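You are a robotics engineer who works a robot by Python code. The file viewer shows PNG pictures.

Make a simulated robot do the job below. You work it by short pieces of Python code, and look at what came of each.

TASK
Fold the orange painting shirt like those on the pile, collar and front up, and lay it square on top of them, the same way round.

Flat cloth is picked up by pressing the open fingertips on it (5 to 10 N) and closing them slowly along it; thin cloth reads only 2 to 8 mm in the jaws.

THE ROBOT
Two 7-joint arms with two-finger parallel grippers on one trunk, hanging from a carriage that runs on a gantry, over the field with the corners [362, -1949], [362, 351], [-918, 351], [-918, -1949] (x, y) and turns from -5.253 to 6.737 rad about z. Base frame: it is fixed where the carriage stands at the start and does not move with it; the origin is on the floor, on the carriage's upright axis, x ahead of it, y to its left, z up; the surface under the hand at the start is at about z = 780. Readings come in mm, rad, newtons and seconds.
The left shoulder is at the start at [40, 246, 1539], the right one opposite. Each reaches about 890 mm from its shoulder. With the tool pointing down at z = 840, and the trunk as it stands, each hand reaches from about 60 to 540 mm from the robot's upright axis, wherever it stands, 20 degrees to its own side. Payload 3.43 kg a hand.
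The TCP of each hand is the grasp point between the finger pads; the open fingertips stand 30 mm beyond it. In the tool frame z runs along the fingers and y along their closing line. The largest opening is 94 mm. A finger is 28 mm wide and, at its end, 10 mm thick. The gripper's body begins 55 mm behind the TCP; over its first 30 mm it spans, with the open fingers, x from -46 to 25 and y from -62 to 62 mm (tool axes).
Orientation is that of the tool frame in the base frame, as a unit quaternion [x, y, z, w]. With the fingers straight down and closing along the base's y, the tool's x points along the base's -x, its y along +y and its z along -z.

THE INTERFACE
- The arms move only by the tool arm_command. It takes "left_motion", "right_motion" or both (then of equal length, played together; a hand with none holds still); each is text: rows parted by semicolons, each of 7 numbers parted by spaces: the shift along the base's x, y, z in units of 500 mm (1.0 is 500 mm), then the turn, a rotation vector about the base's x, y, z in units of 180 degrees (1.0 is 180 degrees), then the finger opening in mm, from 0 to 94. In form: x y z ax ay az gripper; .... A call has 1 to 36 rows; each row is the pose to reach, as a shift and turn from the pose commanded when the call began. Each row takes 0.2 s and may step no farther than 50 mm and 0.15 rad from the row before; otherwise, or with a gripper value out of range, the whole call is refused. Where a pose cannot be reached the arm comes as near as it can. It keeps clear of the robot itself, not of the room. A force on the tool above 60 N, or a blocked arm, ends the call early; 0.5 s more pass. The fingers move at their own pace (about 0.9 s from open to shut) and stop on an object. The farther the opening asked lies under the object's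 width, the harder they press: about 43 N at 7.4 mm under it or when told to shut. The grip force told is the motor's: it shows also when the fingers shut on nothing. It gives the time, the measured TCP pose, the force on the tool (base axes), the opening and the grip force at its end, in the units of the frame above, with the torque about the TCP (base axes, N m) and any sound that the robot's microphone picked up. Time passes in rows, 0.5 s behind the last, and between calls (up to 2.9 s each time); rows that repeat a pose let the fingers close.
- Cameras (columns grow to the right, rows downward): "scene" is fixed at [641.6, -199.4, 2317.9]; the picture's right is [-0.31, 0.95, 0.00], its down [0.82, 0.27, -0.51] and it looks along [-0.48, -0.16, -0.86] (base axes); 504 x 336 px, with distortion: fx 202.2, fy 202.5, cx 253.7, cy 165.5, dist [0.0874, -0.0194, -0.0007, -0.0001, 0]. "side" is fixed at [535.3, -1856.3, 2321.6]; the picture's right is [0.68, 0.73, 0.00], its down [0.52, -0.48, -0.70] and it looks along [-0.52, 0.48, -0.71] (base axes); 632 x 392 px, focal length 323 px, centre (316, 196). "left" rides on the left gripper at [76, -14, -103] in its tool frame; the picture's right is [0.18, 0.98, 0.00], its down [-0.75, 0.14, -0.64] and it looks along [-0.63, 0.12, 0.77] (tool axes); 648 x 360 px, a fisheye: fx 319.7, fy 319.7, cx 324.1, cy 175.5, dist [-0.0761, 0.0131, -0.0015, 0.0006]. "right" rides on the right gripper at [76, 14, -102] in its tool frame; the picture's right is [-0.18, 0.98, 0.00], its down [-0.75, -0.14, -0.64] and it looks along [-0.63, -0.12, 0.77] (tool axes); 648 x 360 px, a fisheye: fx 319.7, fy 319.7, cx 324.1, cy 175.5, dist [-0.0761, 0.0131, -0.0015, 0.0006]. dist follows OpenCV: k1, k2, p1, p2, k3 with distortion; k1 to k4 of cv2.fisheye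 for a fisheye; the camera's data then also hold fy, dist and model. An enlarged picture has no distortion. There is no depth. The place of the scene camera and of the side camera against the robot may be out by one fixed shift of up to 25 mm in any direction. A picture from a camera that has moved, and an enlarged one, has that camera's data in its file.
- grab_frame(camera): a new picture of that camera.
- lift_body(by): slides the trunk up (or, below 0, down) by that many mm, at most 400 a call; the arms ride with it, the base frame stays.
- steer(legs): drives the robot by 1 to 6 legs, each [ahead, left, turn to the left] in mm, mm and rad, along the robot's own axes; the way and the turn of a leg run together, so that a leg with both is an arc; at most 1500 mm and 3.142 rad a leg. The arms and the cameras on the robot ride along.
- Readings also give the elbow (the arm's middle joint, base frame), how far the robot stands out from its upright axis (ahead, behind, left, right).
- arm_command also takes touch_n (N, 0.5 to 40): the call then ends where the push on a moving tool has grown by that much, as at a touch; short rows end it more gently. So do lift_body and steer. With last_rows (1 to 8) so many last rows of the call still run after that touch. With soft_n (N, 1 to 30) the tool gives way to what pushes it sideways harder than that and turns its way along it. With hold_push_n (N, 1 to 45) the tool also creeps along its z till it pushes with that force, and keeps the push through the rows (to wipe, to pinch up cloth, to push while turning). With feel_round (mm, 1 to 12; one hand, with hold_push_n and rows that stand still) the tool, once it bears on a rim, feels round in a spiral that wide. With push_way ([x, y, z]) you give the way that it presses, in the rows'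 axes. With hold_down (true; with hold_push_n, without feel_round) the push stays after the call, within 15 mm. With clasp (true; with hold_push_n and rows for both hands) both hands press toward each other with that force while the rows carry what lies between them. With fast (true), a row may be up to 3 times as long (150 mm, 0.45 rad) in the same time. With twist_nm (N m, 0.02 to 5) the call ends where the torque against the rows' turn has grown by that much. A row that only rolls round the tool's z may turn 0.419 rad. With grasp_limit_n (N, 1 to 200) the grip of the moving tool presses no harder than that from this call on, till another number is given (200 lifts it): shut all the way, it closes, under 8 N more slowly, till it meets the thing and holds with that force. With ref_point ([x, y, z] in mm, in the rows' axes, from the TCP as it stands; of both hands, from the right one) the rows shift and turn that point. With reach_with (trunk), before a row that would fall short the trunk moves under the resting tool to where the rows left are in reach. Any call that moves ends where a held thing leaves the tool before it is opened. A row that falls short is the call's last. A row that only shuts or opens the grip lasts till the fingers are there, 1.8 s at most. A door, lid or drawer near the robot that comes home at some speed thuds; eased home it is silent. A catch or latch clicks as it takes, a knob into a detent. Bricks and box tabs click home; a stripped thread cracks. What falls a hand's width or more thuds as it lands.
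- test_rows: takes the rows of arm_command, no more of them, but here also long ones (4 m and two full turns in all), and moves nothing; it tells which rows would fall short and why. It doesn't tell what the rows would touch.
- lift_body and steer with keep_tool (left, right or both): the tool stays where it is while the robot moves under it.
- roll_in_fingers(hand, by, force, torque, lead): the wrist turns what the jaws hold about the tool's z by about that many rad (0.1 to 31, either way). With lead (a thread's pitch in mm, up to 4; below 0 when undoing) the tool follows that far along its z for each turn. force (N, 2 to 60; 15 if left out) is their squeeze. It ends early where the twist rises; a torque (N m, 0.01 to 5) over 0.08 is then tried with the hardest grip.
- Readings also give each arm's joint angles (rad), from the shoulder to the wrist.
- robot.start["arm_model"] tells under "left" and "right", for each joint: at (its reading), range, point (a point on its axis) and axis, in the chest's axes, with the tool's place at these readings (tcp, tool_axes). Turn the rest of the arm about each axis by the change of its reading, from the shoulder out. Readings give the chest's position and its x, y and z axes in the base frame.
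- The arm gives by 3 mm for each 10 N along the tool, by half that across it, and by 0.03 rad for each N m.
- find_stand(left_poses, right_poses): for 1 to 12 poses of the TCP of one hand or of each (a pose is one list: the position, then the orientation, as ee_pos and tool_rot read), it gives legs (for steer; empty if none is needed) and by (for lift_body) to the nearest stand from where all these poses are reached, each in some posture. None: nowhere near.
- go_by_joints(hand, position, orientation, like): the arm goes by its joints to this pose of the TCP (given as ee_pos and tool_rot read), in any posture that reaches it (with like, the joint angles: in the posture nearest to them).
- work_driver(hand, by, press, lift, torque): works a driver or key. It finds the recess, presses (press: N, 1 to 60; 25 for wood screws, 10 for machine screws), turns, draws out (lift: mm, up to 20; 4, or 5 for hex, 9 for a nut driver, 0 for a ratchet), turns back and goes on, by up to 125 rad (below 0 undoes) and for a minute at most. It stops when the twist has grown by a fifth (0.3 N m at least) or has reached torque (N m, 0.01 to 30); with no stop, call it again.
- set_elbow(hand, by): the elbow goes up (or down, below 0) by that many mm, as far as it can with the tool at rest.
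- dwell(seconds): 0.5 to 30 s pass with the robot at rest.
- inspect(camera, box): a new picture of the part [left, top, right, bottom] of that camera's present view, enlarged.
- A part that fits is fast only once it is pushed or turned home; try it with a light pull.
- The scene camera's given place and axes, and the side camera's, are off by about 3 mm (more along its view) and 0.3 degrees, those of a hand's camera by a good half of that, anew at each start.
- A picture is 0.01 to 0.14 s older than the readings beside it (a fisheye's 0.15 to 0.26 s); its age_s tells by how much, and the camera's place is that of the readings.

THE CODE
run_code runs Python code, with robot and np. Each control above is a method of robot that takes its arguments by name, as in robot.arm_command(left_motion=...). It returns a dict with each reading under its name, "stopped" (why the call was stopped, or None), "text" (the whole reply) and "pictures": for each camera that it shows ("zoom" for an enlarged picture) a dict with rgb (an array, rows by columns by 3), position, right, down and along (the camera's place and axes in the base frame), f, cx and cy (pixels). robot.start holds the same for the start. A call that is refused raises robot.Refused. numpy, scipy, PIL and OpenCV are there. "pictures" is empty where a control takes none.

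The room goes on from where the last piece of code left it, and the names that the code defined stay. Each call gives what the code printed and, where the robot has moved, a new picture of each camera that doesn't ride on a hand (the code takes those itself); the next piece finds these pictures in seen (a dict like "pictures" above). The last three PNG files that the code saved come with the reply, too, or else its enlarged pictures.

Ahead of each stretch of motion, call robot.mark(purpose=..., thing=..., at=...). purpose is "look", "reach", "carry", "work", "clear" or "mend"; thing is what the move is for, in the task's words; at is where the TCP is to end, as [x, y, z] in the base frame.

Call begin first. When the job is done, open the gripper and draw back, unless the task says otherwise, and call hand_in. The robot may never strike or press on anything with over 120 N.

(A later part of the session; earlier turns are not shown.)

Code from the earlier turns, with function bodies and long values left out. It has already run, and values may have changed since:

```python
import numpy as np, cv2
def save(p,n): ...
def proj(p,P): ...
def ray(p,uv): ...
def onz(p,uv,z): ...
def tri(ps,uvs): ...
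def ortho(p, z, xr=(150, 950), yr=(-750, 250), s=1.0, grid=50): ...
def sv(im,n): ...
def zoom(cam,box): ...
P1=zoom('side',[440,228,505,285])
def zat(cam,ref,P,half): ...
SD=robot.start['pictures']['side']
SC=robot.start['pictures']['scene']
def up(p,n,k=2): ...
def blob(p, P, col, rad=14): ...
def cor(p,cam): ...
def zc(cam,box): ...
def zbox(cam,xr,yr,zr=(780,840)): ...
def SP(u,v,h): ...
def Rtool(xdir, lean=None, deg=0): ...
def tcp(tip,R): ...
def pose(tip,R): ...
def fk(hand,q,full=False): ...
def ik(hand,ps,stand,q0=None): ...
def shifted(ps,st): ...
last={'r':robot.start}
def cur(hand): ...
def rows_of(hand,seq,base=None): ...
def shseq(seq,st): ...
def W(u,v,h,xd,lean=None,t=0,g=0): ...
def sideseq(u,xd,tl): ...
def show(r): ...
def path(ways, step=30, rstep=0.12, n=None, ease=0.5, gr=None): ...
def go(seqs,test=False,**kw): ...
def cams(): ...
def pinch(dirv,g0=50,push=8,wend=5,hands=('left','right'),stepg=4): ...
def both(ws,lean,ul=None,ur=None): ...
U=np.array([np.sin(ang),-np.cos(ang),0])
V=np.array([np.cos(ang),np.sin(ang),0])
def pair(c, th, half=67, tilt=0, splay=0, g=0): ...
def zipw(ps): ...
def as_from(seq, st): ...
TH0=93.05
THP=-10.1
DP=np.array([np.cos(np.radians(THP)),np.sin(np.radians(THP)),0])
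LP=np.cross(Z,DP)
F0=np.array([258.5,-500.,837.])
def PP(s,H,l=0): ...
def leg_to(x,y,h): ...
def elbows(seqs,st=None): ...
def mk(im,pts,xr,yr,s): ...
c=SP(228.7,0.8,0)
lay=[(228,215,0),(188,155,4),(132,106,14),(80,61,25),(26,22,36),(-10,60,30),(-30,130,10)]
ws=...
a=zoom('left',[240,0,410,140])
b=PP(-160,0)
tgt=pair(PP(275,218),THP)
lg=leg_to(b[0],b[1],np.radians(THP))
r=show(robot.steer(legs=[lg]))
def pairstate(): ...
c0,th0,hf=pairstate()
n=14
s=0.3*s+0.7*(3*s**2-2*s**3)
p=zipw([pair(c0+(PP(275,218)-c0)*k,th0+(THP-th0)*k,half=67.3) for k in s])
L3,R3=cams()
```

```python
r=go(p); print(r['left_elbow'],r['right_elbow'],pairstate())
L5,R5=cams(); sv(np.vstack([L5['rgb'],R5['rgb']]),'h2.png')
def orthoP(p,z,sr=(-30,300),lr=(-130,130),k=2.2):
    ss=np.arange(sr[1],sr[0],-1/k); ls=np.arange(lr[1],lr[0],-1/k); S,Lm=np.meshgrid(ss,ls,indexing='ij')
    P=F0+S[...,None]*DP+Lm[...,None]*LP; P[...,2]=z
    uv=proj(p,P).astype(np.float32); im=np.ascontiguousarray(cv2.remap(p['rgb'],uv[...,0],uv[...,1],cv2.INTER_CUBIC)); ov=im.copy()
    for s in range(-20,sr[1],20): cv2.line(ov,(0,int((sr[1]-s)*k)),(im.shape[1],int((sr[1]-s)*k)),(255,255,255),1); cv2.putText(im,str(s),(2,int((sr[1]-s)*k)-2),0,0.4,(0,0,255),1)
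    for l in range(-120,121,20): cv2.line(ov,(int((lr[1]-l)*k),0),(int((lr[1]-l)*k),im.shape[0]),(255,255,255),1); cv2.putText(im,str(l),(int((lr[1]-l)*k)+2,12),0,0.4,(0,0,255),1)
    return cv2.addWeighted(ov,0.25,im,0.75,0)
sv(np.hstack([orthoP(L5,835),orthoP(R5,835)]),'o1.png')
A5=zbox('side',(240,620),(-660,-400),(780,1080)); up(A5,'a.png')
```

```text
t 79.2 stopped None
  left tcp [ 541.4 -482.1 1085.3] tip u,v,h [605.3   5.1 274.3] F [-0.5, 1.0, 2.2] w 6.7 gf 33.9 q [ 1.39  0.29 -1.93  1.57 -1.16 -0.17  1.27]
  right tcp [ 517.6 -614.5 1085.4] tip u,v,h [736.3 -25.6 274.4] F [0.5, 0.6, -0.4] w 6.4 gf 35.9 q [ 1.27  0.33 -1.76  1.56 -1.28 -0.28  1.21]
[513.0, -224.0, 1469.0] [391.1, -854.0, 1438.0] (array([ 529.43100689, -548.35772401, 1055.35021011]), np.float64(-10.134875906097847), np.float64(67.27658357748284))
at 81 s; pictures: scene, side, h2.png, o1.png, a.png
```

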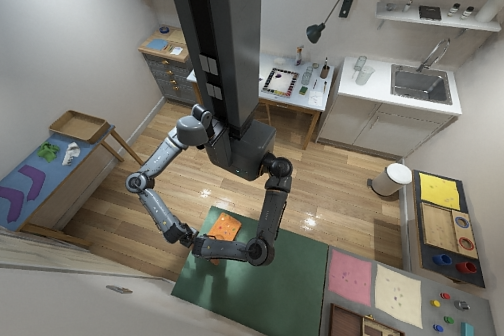

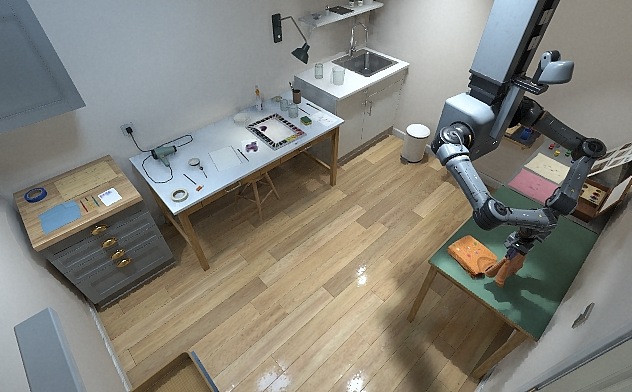

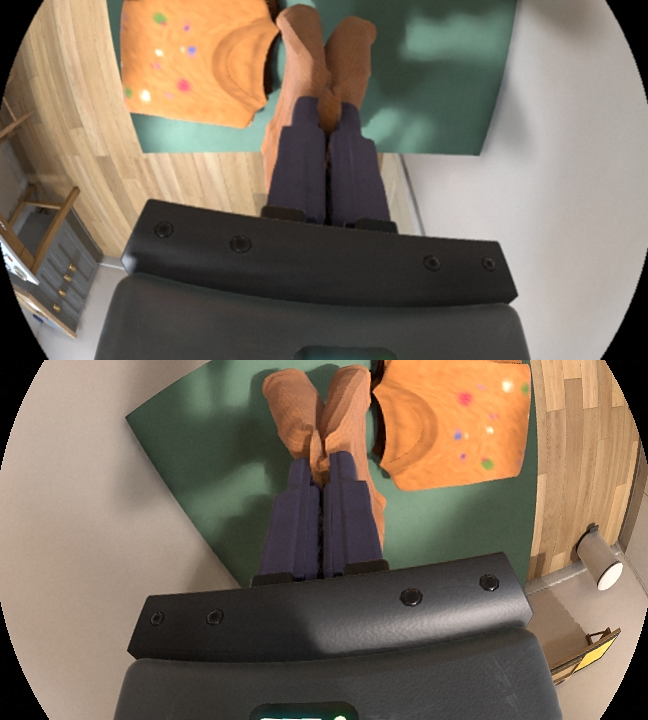

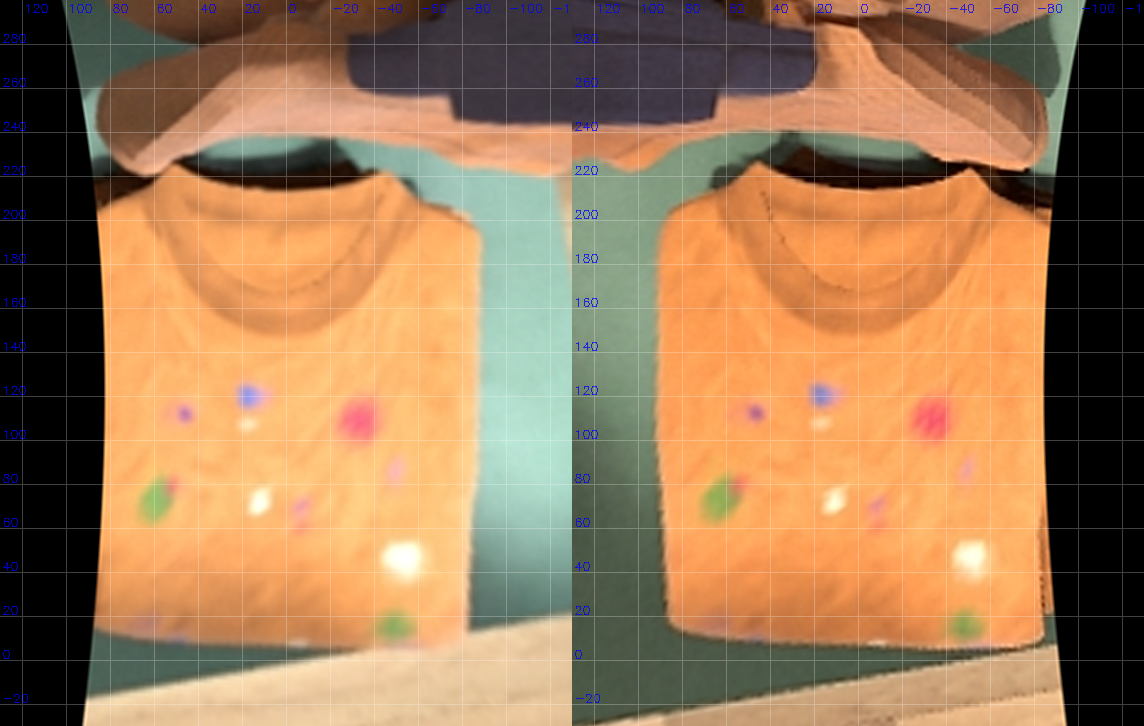

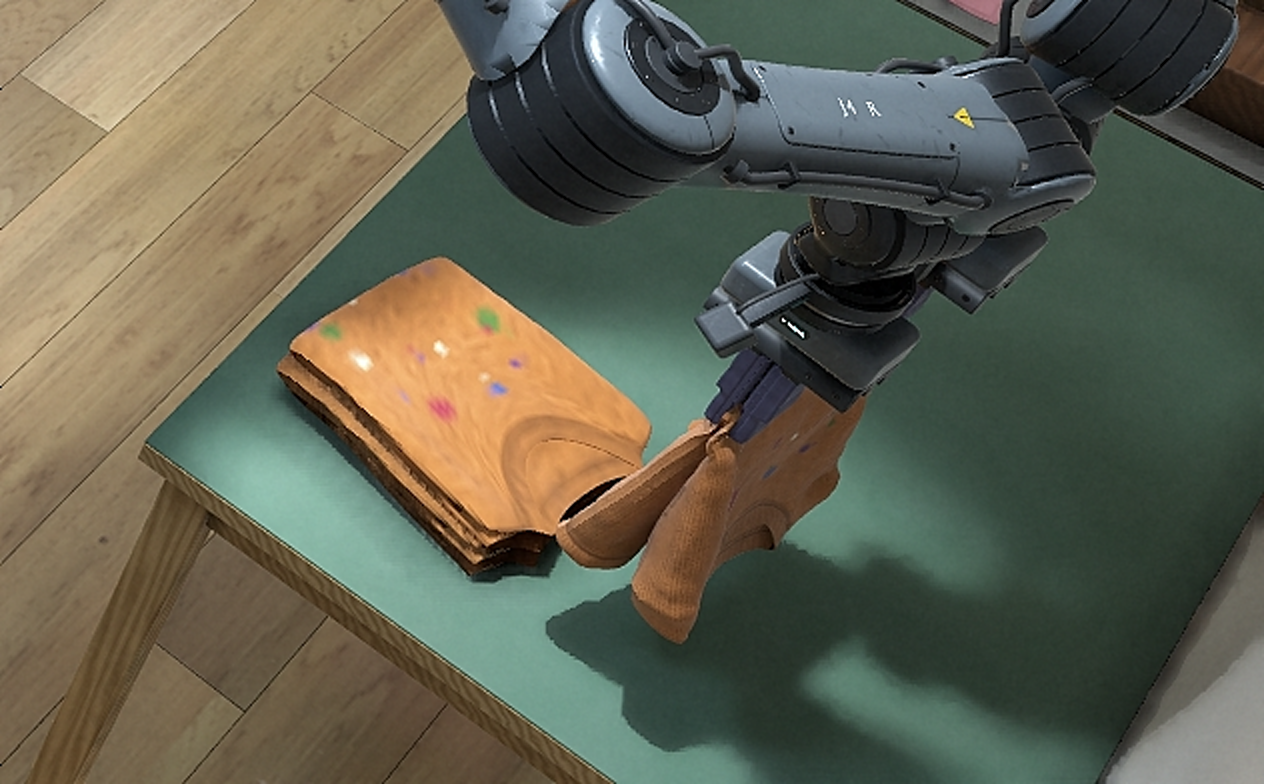

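```python
HF=67.3
for tl in (38,48,55):
    lay=[(268,180,0),(248,165,2),(200,150,9),(140,116,tl*.45),(82,70,tl*.75),(33,22,tl),(-10,50,tl),(-25,110,tl*.5)]
    print(tl,end=' '); go(zipw([pair(PP(s,H,2),THP,half=HF,tilt=t) for s,H,t in lay]),test=True)
lay=[(270,185,0),(248,165,2),(200,150,9),(140,116,20)]
p=path(zipw([pair(PP(s,H,2),THP,half=HF,tilt=t) for s,H,t in lay]),step=17,rstep=0.05,ease=0.6)
robot.mark(purpose='carry',thing='orange painting shirt',at=list(map(float,pair(PP(33,22,2),THP,half=HF,tilt=45)['left'][0])))
if go(p,test=True): r=go(p); print(pairstate())
L5,R5=cams(); sv(np.vstack([L5['rgb'],R5['rgb']]),'h2.png')
A5=zbox('side',(240,560),(-660,-400),(780,980)); up(A5,'a.png')
B5=zbox('scene',(240,560),(-660,-400),(780,980)); up(B5,'b.png')
```

```text
38 8 rows: every row is in reach
48 8 rows: left hand would fall short: row 6 (row 6: joint 3 at its end (1 is at the shoulder); short by 11.0 mm and 0.035 rad; another posture of the arm reaches the last pose; with reach_with the robot looks for a place from which the rows are in reach)
55 8 rows: left hand would fall short: row 6 (row 6: the arm would meet the other arm; short by 19.0 mm and 0.052 rad; another posture of the arm reaches the last pose; with reach_with the robot looks for a place from which the rows are in reach)
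right hand would fall short: row 6 (row 6: the arm would meet the other arm; short by 10.0 mm and 0.035 rad; another posture of the arm reaches the last pose; with reach_with the robot looks for a place from which the rows are in reach)
15 rows: every row is in reach
t 84.9 stopped None
  left tcp [ 397.9 -455.   981.4] tip u,v,h [ 573.  -126.6  172.2] F [-1.1, 0.4, 1.0] w 6.7 gf 33.4 q [ 1.12  0.24 -2.19  1.84 -0.92 -0.96  1.52]
  right tcp [ 374.6 -586.9  980.5] tip u,v,h [ 703.3 -156.9  171.3] F [1.2, -0.6, -0.2] w 6.4 gf 36.0 q [ 1.01  0.32 -2.06  1.83 -0.95 -1.02  1.4 ]
(array([ 396.39966086, -522.7947067 ,  952.77952563]), np.float64(-10.024094094084859), np.float64(66.8967450784418))
at 85 s; pictures: scene, side, h2.png, a.png, b.png
```

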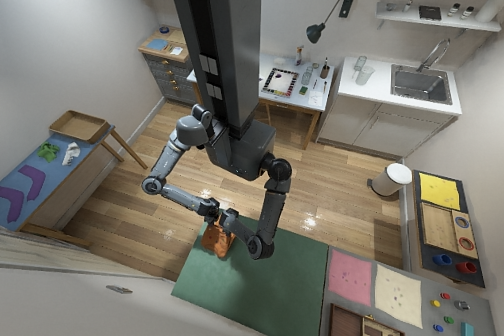

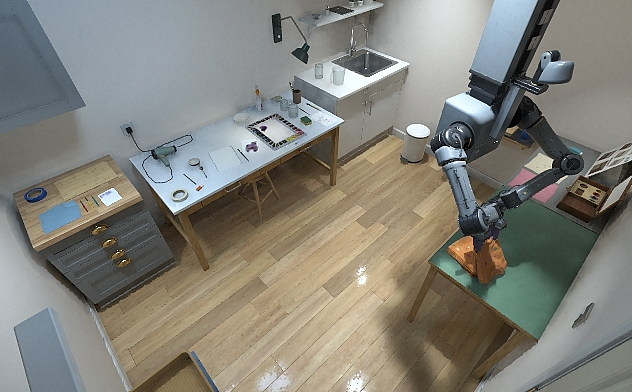

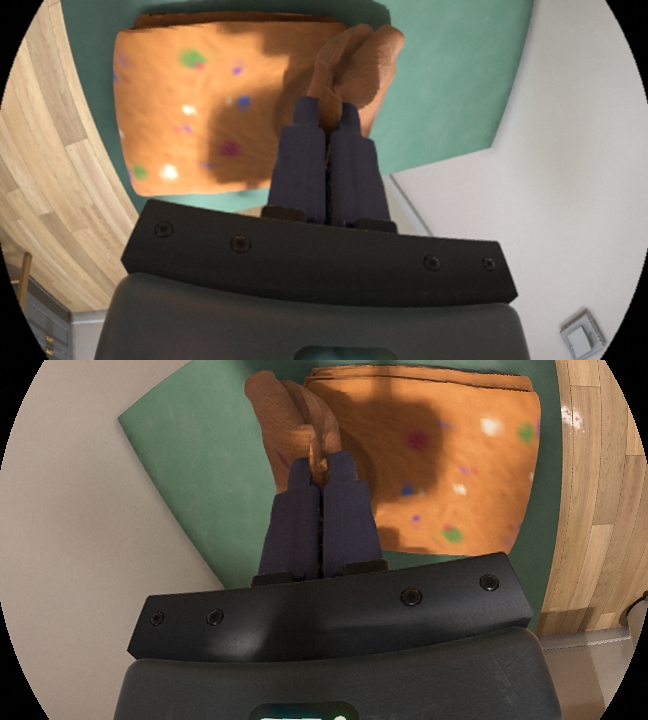

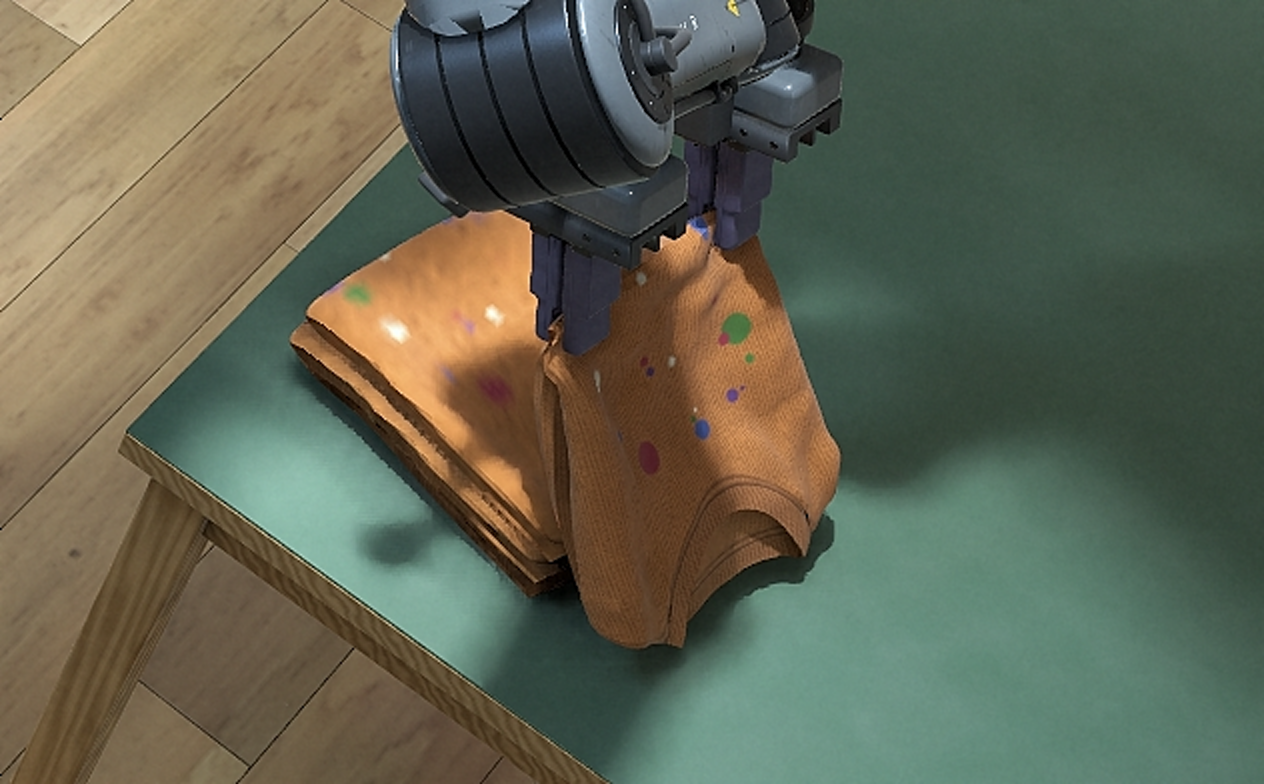

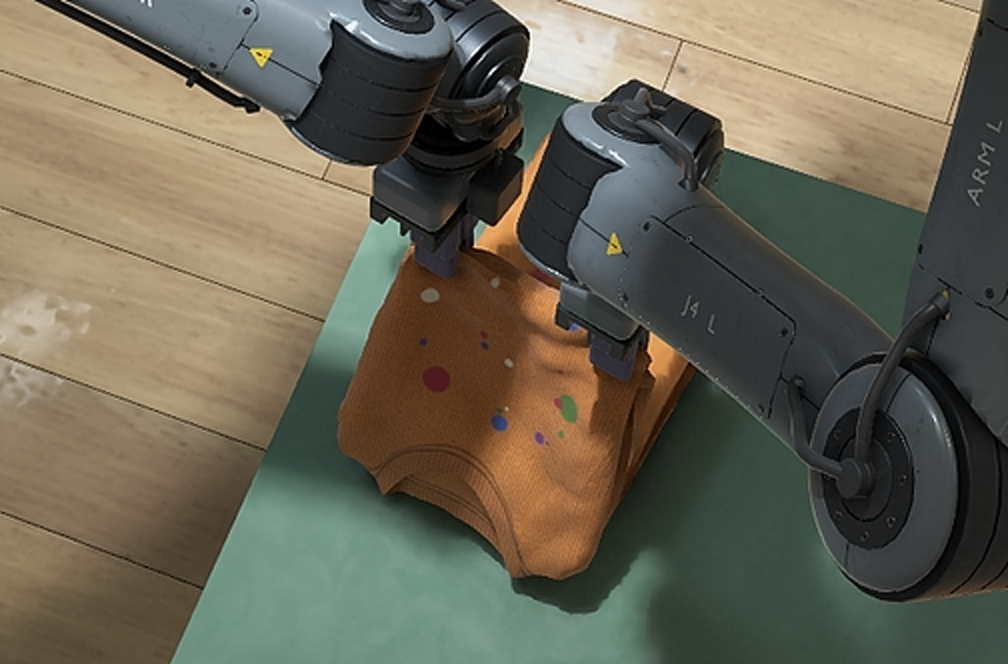

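```python
print(last['r']['clock'],pairstate())
L6,R6=cams()
print('cam vs last',(L6['position']-L5['position']).round(1),(R6['position']-R5['position']).round(1))
sv(np.hstack([orthoP(L6,835),orthoP(R6,835)]),'o1.png')
a=zoom('left',[260,0,430,150]); b=zoom('right',[220,0,390,150]); sv(np.hstack([a['rgb'],b['rgb']]),'h.png')
for tl in (34,38,42):
    lay=[(85,74,20+(tl-20)*.55),(52,42,tl-2),(34,24,tl),(10,40,tl),(-15,70,tl-8),(-20,130,tl*.4)]
    print(tl,end=' '); go(zipw([pair(PP(s,H,2),THP,half=HF,tilt=t) for s,H,t in lay]),test=True)
```

```text
84.9 (array([ 396.39966086, -522.7947067 ,  952.77952563]), np.float64(-10.024094094084859), np.float64(66.8967450784418))
cam vs last [0.  0.1 0. ] [0. 0. 0.]
34 6 rows: every row is in reach
38 6 rows: every row is in reach
42 6 rows: every row is in reach
at 85 s; pictures: scene, side, o1.png, h.png
```

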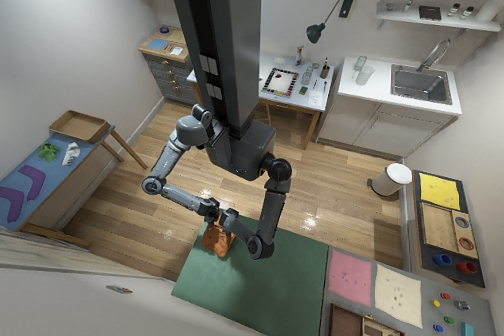

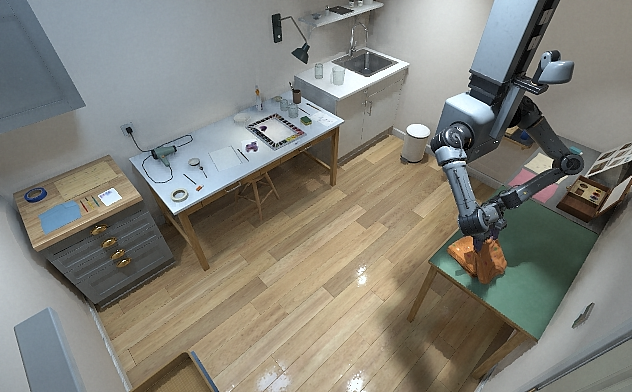

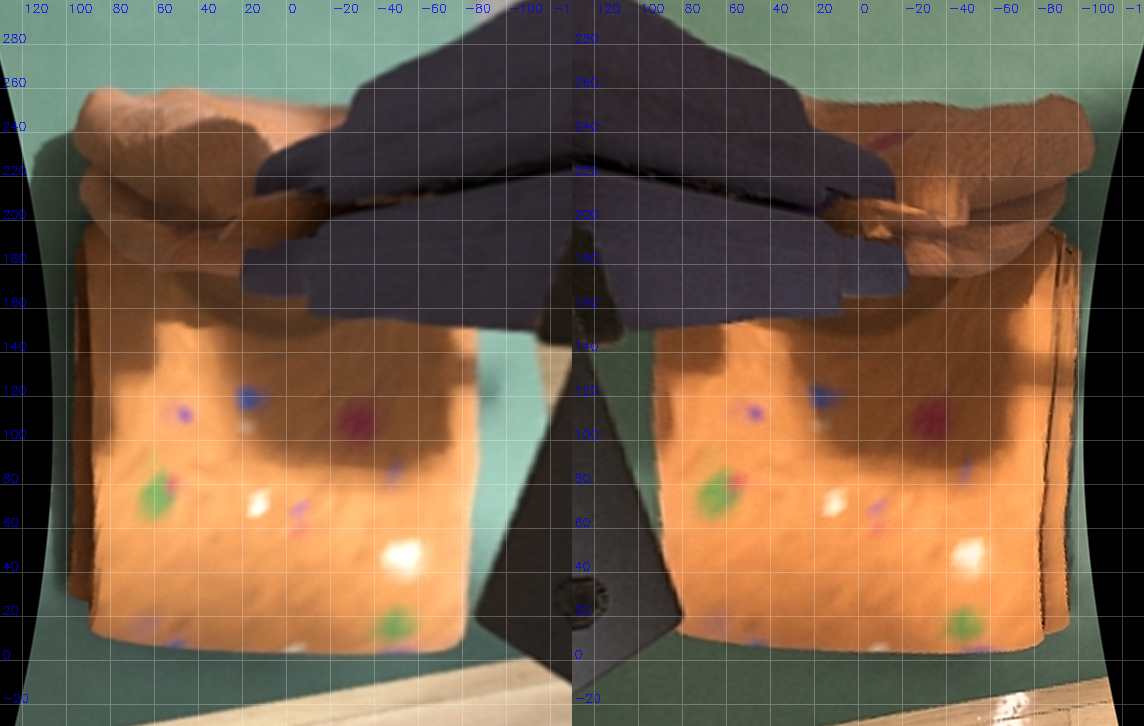

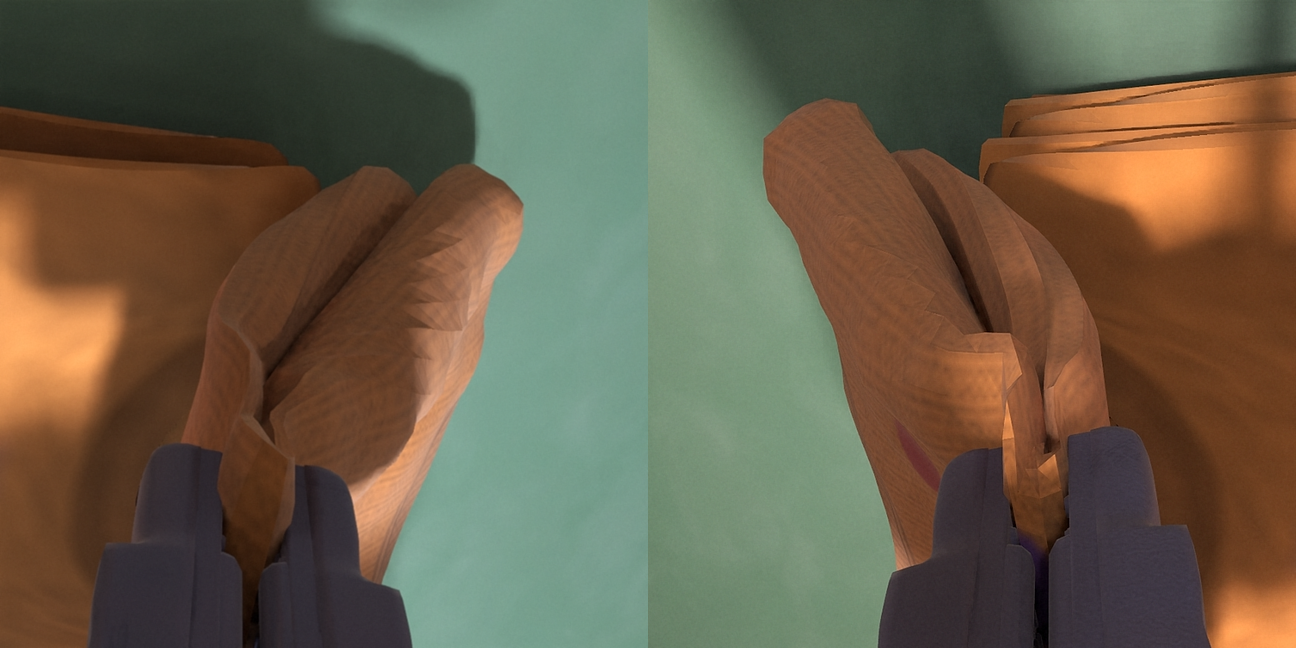

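```python
robot.mark(purpose='carry',thing='orange painting shirt',at=list(map(float,pair(PP(36,25,2),THP,half=HF,tilt=40)['left'][0])))
lay=[(95,87,29),(58,53,37),(36,25,40)]
p=path(zipw([pair(PP(s,H,2),THP,half=HF,tilt=t) for s,H,t in lay]),step=15,rstep=0.045,ease=0.6)
if go(p,test=True): r=go(p); print(pairstate(),r['left_elbow'],r['right_elbow'])
L5,R5=cams(); sv(np.vstack([L5['rgb'],R5['rgb']]),'h2.png')
A5=zbox('side',(230,540),(-660,-400),(780,900)); up(A5,'a.png')
B5=zbox('scene',(230,540),(-660,-400),(780,900)); sv(np.hstack([orthoP(B5,855),orthoP(A5,855)]),'o1.png')
```

```text
13 rows: every row is in reach
t 88.4 stopped None
  left tcp [ 287.1 -434.7  884.3] tip u,v,h [ 548.8 -227.3   80.4] F [1.2, -0.2, 2.4] w 6.7 gf 32.8 q [ 0.76 -0.04 -2.57  1.52 -0.64 -1.47  1.63]
  right tcp [ 263.1 -567.1  885.2] tip u,v,h [ 679.7 -258.4   81.2] F [1.3, -1.1, 0.4] w 6.4 gf 35.9 q [ 0.76 -0.01 -2.56  1.54 -0.52 -1.48  1.51]
(array([ 294.14743772, -504.29596946,  861.82278088]), np.float64(-10.320564065691386), np.float64(67.28964358471528)) [386.0, -300.0, 1278.0] [311.0, -736.0, 1277.0]
at 91 s; pictures: scene, side, h2.png, a.png, o1.png
```

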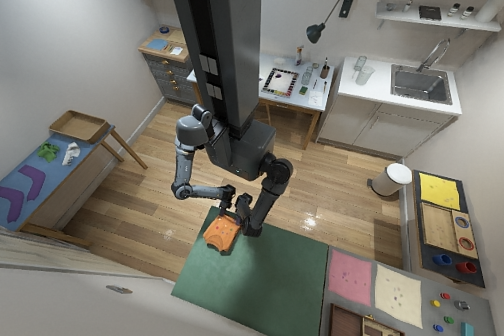

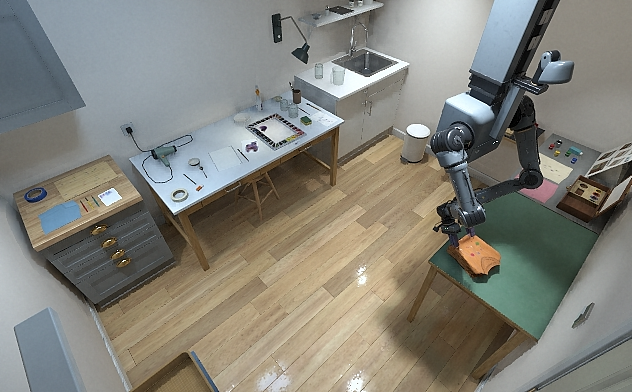

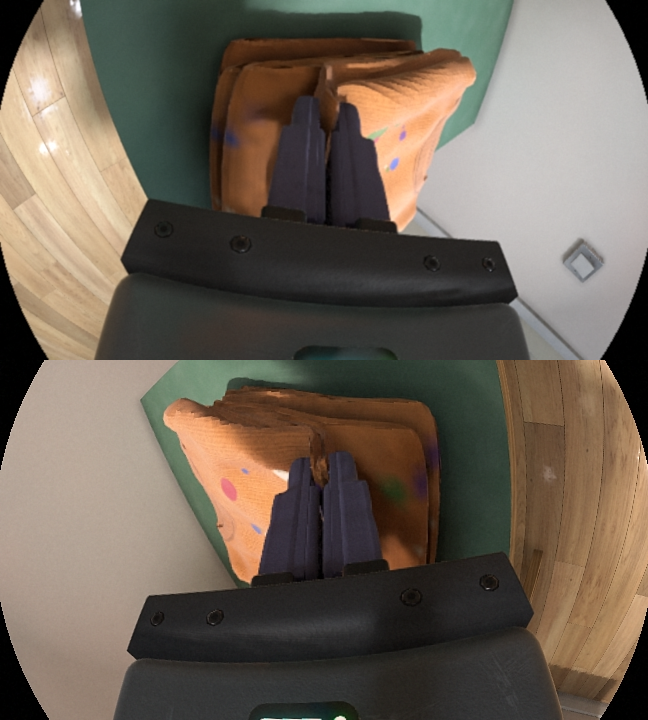

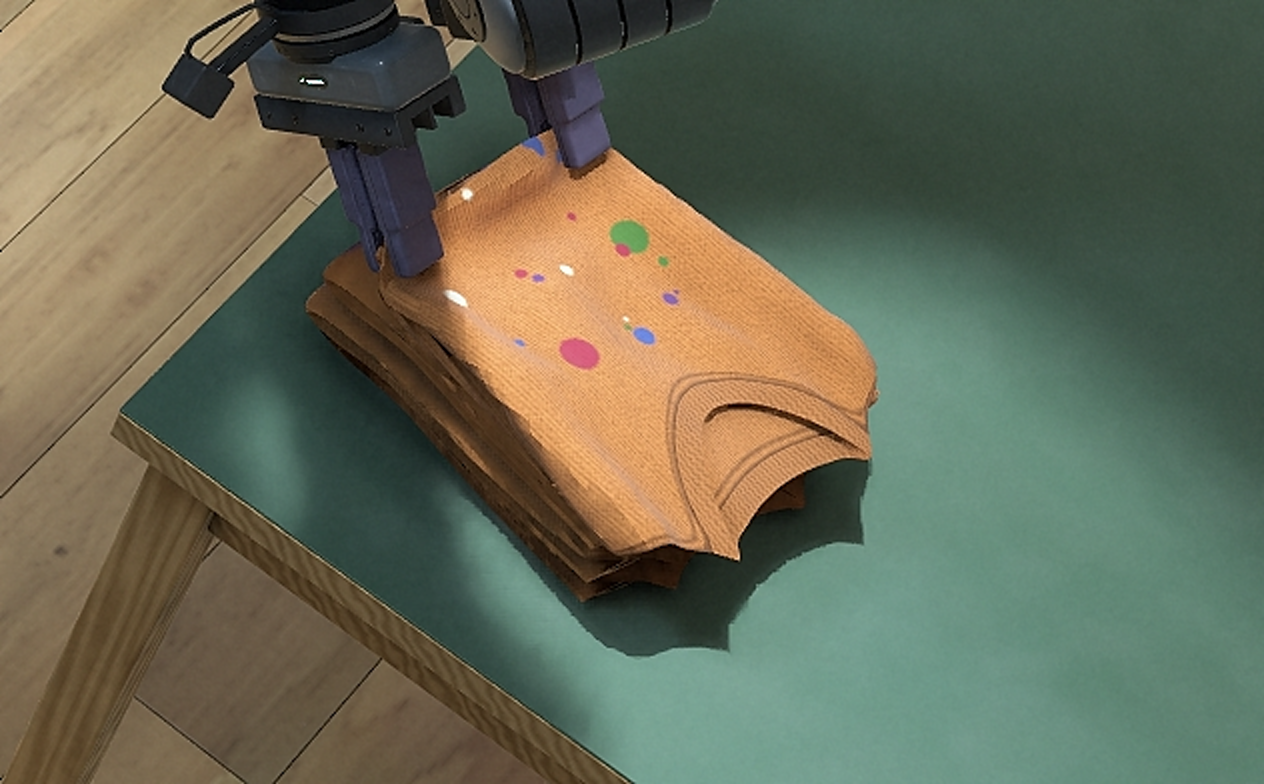

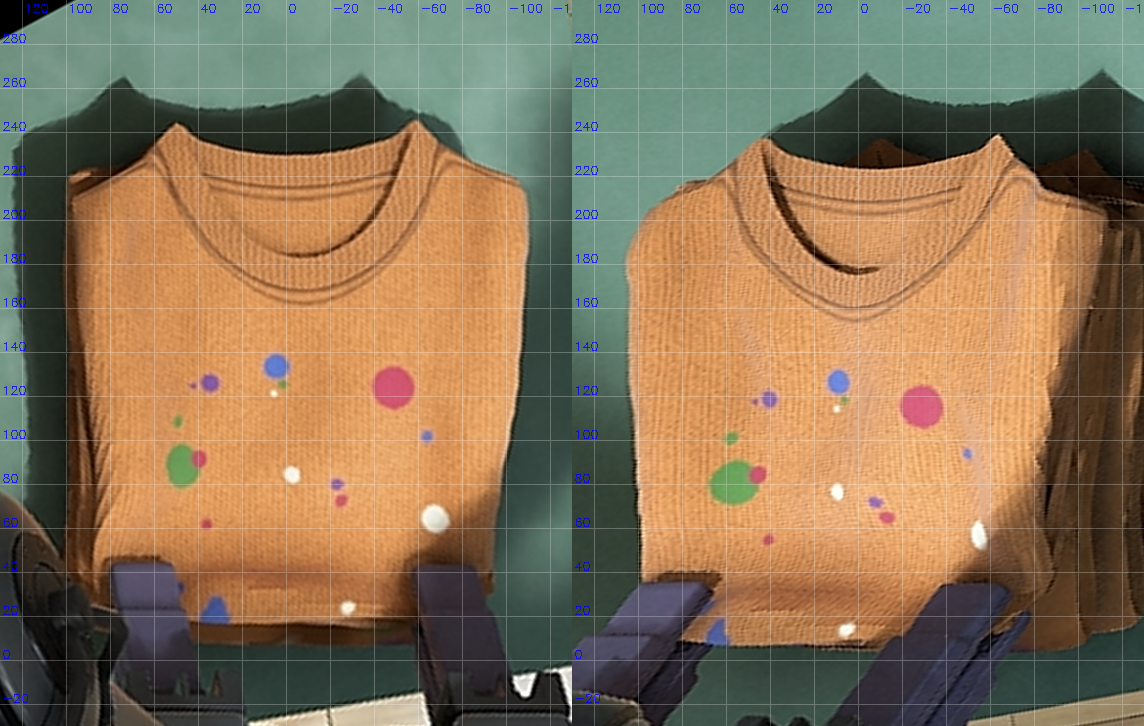

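```python
LL=4.5
fin=[(33,24.5,2.8),(29,24,3.8),(26,23.5,LL),(25,23,LL)]
p=zipw([pair(PP(s,H,l),THP,half=HF,tilt=39) for s,H,l in fin])
rel=[(25,23,39,16),(24,24,39,26),(22,25,39,32),(16,28,38,32),(7,34,37,32),(-3,43,35,33),(-11,56,32,36),(-17,74,27,42),(-20,96,21,50),(-21,118,16,56),(-21,130,14,60)]
p2=zipw([pair(PP(s,H,LL),THP,half=HF+max(0,H-56)*0.35,tilt=t,g=g) for s,H,t,g in rel])
ok=go({hd:p[hd]+p2[hd] for hd in p},test=True)
if ok:
    robot.mark(purpose='carry',thing='orange painting shirt',at=list(map(float,p['left'][-1][0])))
    r=go(p); print(pairstate())
A5=zbox('side',(230,540),(-660,-400),(780,900)); up(A5,'a.png')
B5=zbox('scene',(230,540),(-660,-400),(780,900)); sv(np.hstack([orthoP(B5,860),orthoP(A5,860)]),'o1.png')
```

```text
15 rows: every row is in reach
t 96.5 stopped None
  left tcp [ 277.2 -430.   883.7] tip u,v,h [ 543.4 -237.5   79.4] F [0.3, 1.7, 2.2] w 6.7 gf 33.0 q [ 0.75 -0.03 -2.57  1.54 -0.63 -1.47  1.63]
  right tcp [ 253.9 -563.1  883.6] tip u,v,h [ 675.1 -267.7   79.4] F [0.2, -0.5, 0.3] w 6.4 gf 35.7 q [ 0.75 -0.01 -2.56  1.54 -0.52 -1.48  1.51]
(array([ 284.17000767, -499.8077909 ,  860.35461148]), np.float64(-9.876097203438434), np.float64(67.5409693862585))
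at 98 s; pictures: scene, side, a.png, o1.png
```

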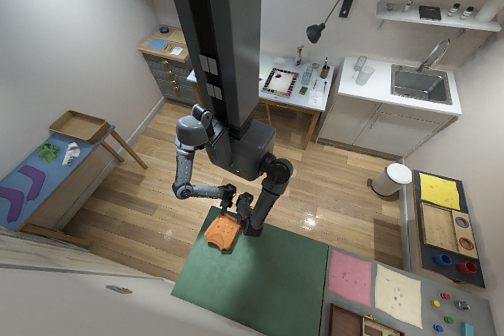

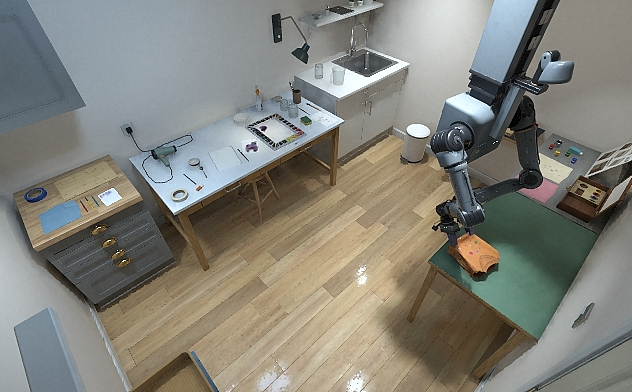

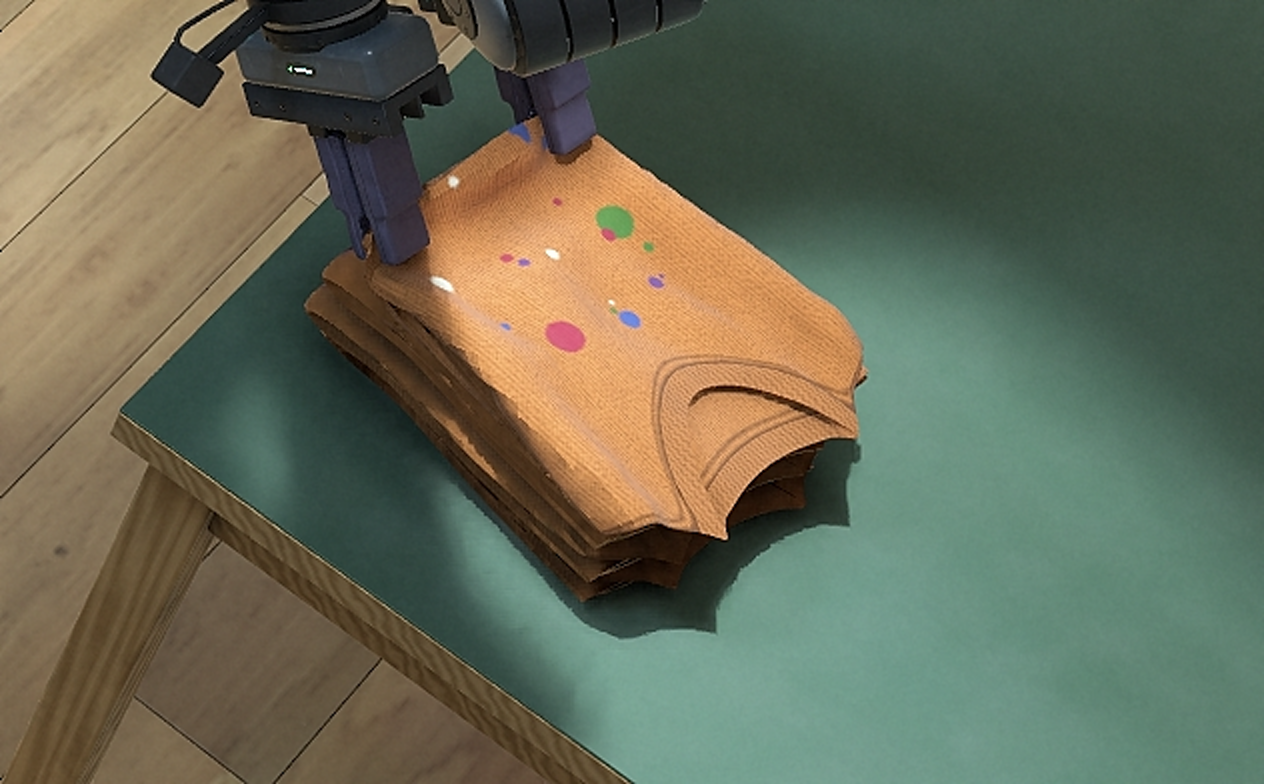

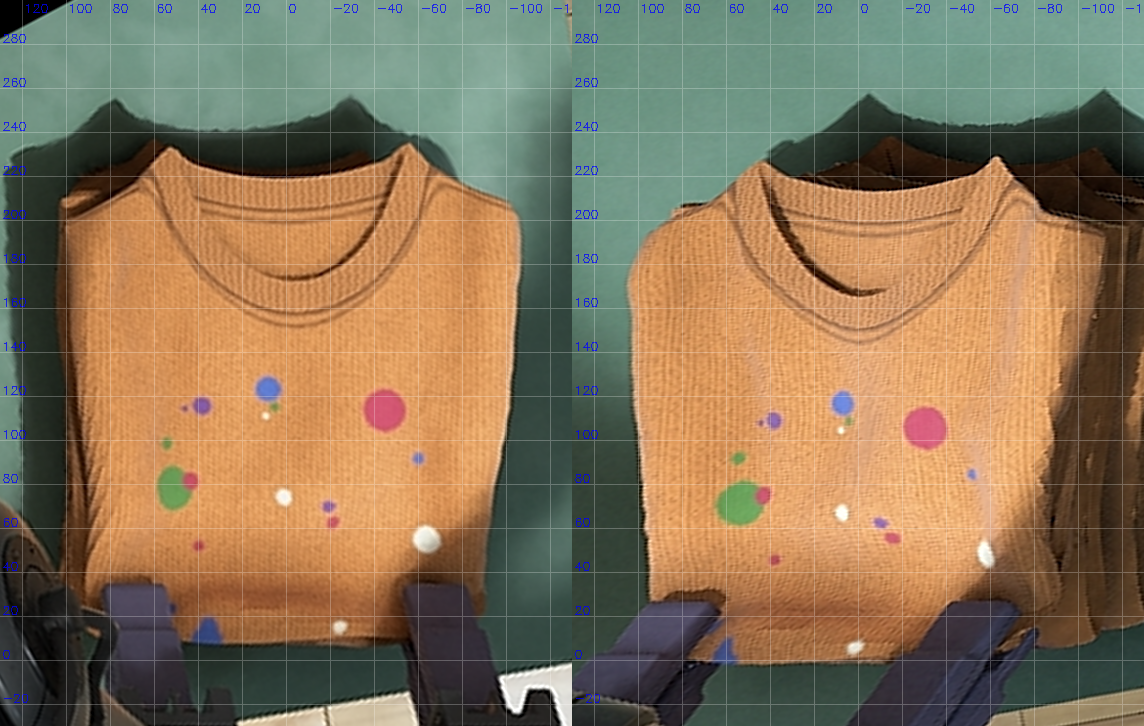

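```python
print(last['r']['clock'],pairstate())
Lc,Rc=cams()
chk=[np.linalg.norm(c_['position']-(cur(hd)[0]+cur(hd)[1].apply(o))) for c_,hd,o in ((Lc,'left',[76,-14,-103]),(Rc,'right',[76,14,-102]))]
print('pose check',np.round(chk,1))
if max(chk)<4 and go(p2,test=True):
    robot.mark(purpose='clear',thing='orange painting shirt',at=list(map(float,p2['left'][-1][0])))
    r=go(p2); print(r['left_elbow'],r['right_elbow'])
L7,R7=cams(); sv(np.vstack([L7['rgb'],R7['rgb']]),'h2.png')
A7=zbox('side',(230,540),(-660,-400),(780,900)); up(A7,'a.png')
B7=zbox('scene',(230,540),(-660,-400),(780,900)); sv(np.hstack([orthoP(B7,860),orthoP(A7,860)]),'o1.png')
```

```text
96.5 (array([ 284.17000767, -499.8077909 ,  860.35461148]), np.float64(-9.876097203438434), np.float64(67.5409693862585))
pose check [0.3 1.1]
11 rows: every row is in reach
t 106.2 stopped None
  left tcp [ 248.1 -399.2  995.9] tip u,v,h [ 508.4 -276.2  185.8] F [-0.1, 2.5, 1.9] w 60.2 gf 0.1 q [ 0.48  0.53 -1.73  2.06 -1.23 -1.41  1.36]
  right tcp [ 215.7 -582.5  996.2] tip u,v,h [ 689.9 -318.4  186.1] F [-0.6, -0.3, -0.4] w 60.2 gf 0.2 q [ 0.41  0.57 -1.67  2.08 -1.01 -1.44  1.1 ]
[341.0, -117.0, 1265.0] [185.0, -895.0, 1263.0]
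at 106 s; pictures: scene, side, h2.png, a.png, o1.png
```

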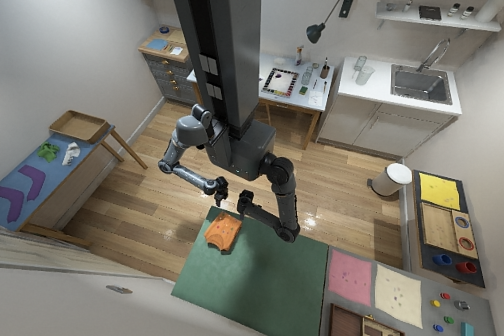

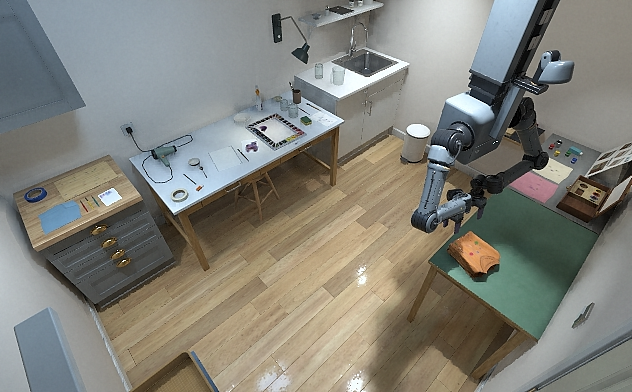

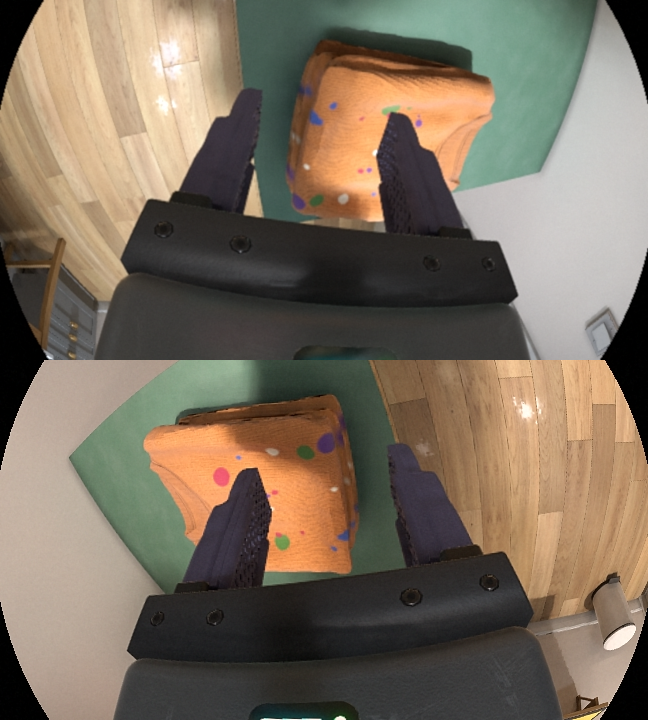

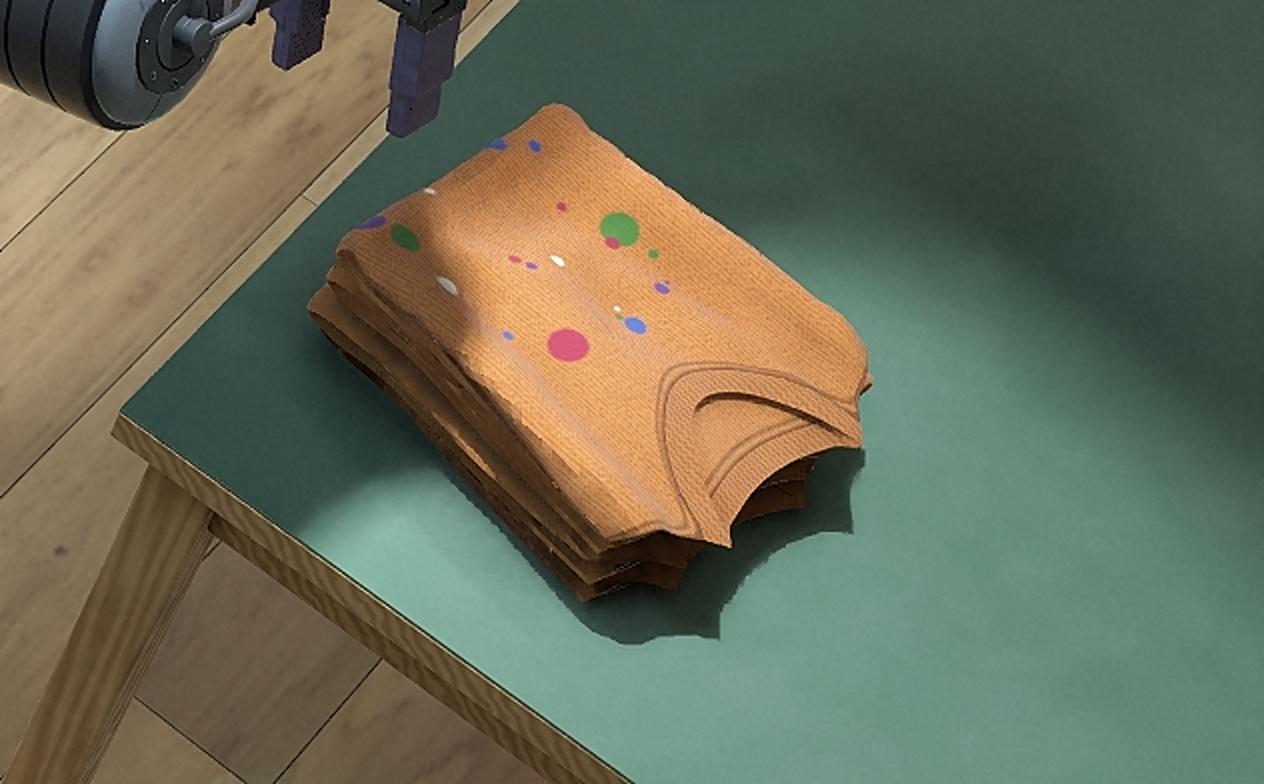

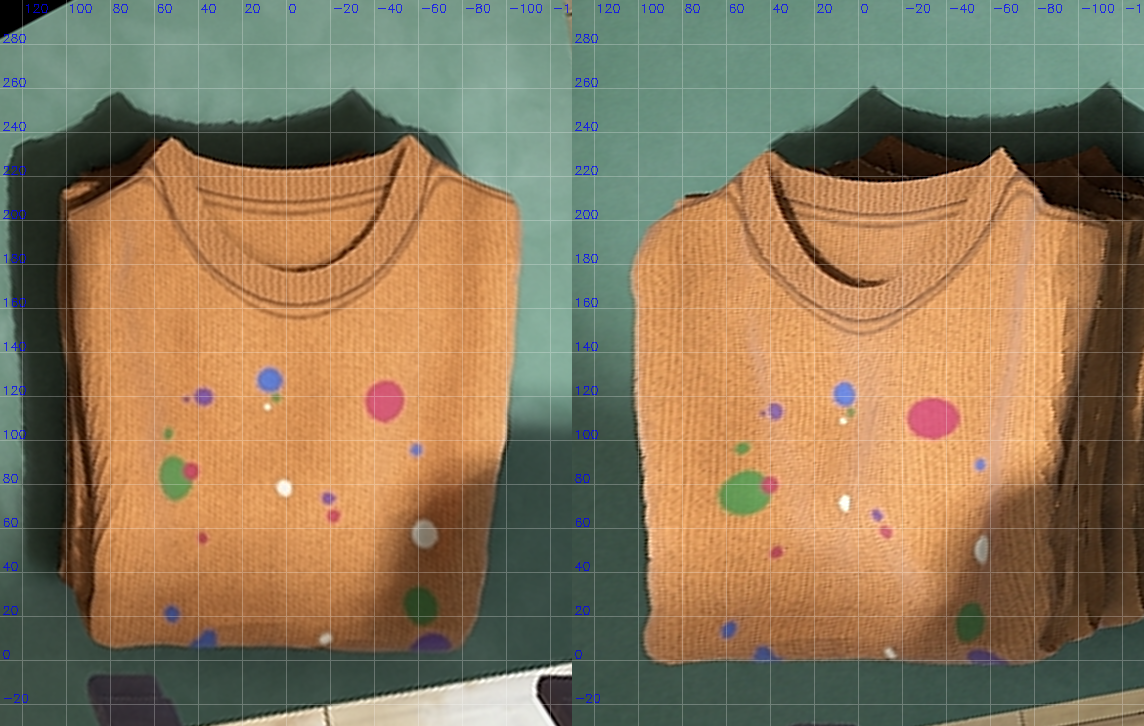

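```python
a=zoom('left',[270,20,510,230]); b=zoom('right',[130,20,370,230]); sv(np.hstack([a['rgb'],b['rgb']]),'h.png')
# heights of dots from the two fixed views
def fromortho(px,py,k=2.2,z=860):
    P=F0+(300-py/k)*DP+(130-px/k)*LP; P[2]=z; return P
for n,(pa,pb) in {'blue':((270,380),(844,394)),'red':((385,401),(933,418)),'green':((175,479),(744,492)),'white':((284,488),(844,503)),'white2':((424,533),(981,549)),'green2':((420,606),(970,621)),'neckL':((171,138),(771,151)),'neckR':((410,135),(1002,148))}.items():
    T=tri([B7,A7],[proj(B7,fromortho(*pa)),proj(A7,fromortho(pb[0]-572,pb[1]))]); d=T-F0
    print(n,'s,l,H',np.round([d@DP,d@LP,d[2]],1))
n1=robot.grab_frame(camera='scene')['pictures']['scene']; n2=robot.grab_frame(camera='side')['pictures']['side']
im=np.vstack([np.hstack([cv2.resize(SC['rgb'],(632,421)),cv2.resize(n1['rgb'],(632,421))]),np.hstack([SD['rgb'],n2['rgb']])]); sv(im,'cmp.png')
P1n=zoom('side',[440,228,505,285]); sv(np.hstack([P1['rgb'],P1n['rgb']]),'pile.png')
```

```text
blue s,l,H [124.    6.7  22.5]
red s,l,H [115.9 -42.8  33. ]
green s,l,H [79.7 50.3 24.4]
white s,l,H [76.   1.6 28.1]
white2 s,l,H [ 55.7 -61.5  29.3]
green2 s,l,H [ 23.6 -58.9  32.1]
neckL s,l,H [233.   49.5  12. ]
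neckR s,l,H [234.8 -59.   15.3]
at 106 s; pictures: h.png, cmp.png, pile.png
```

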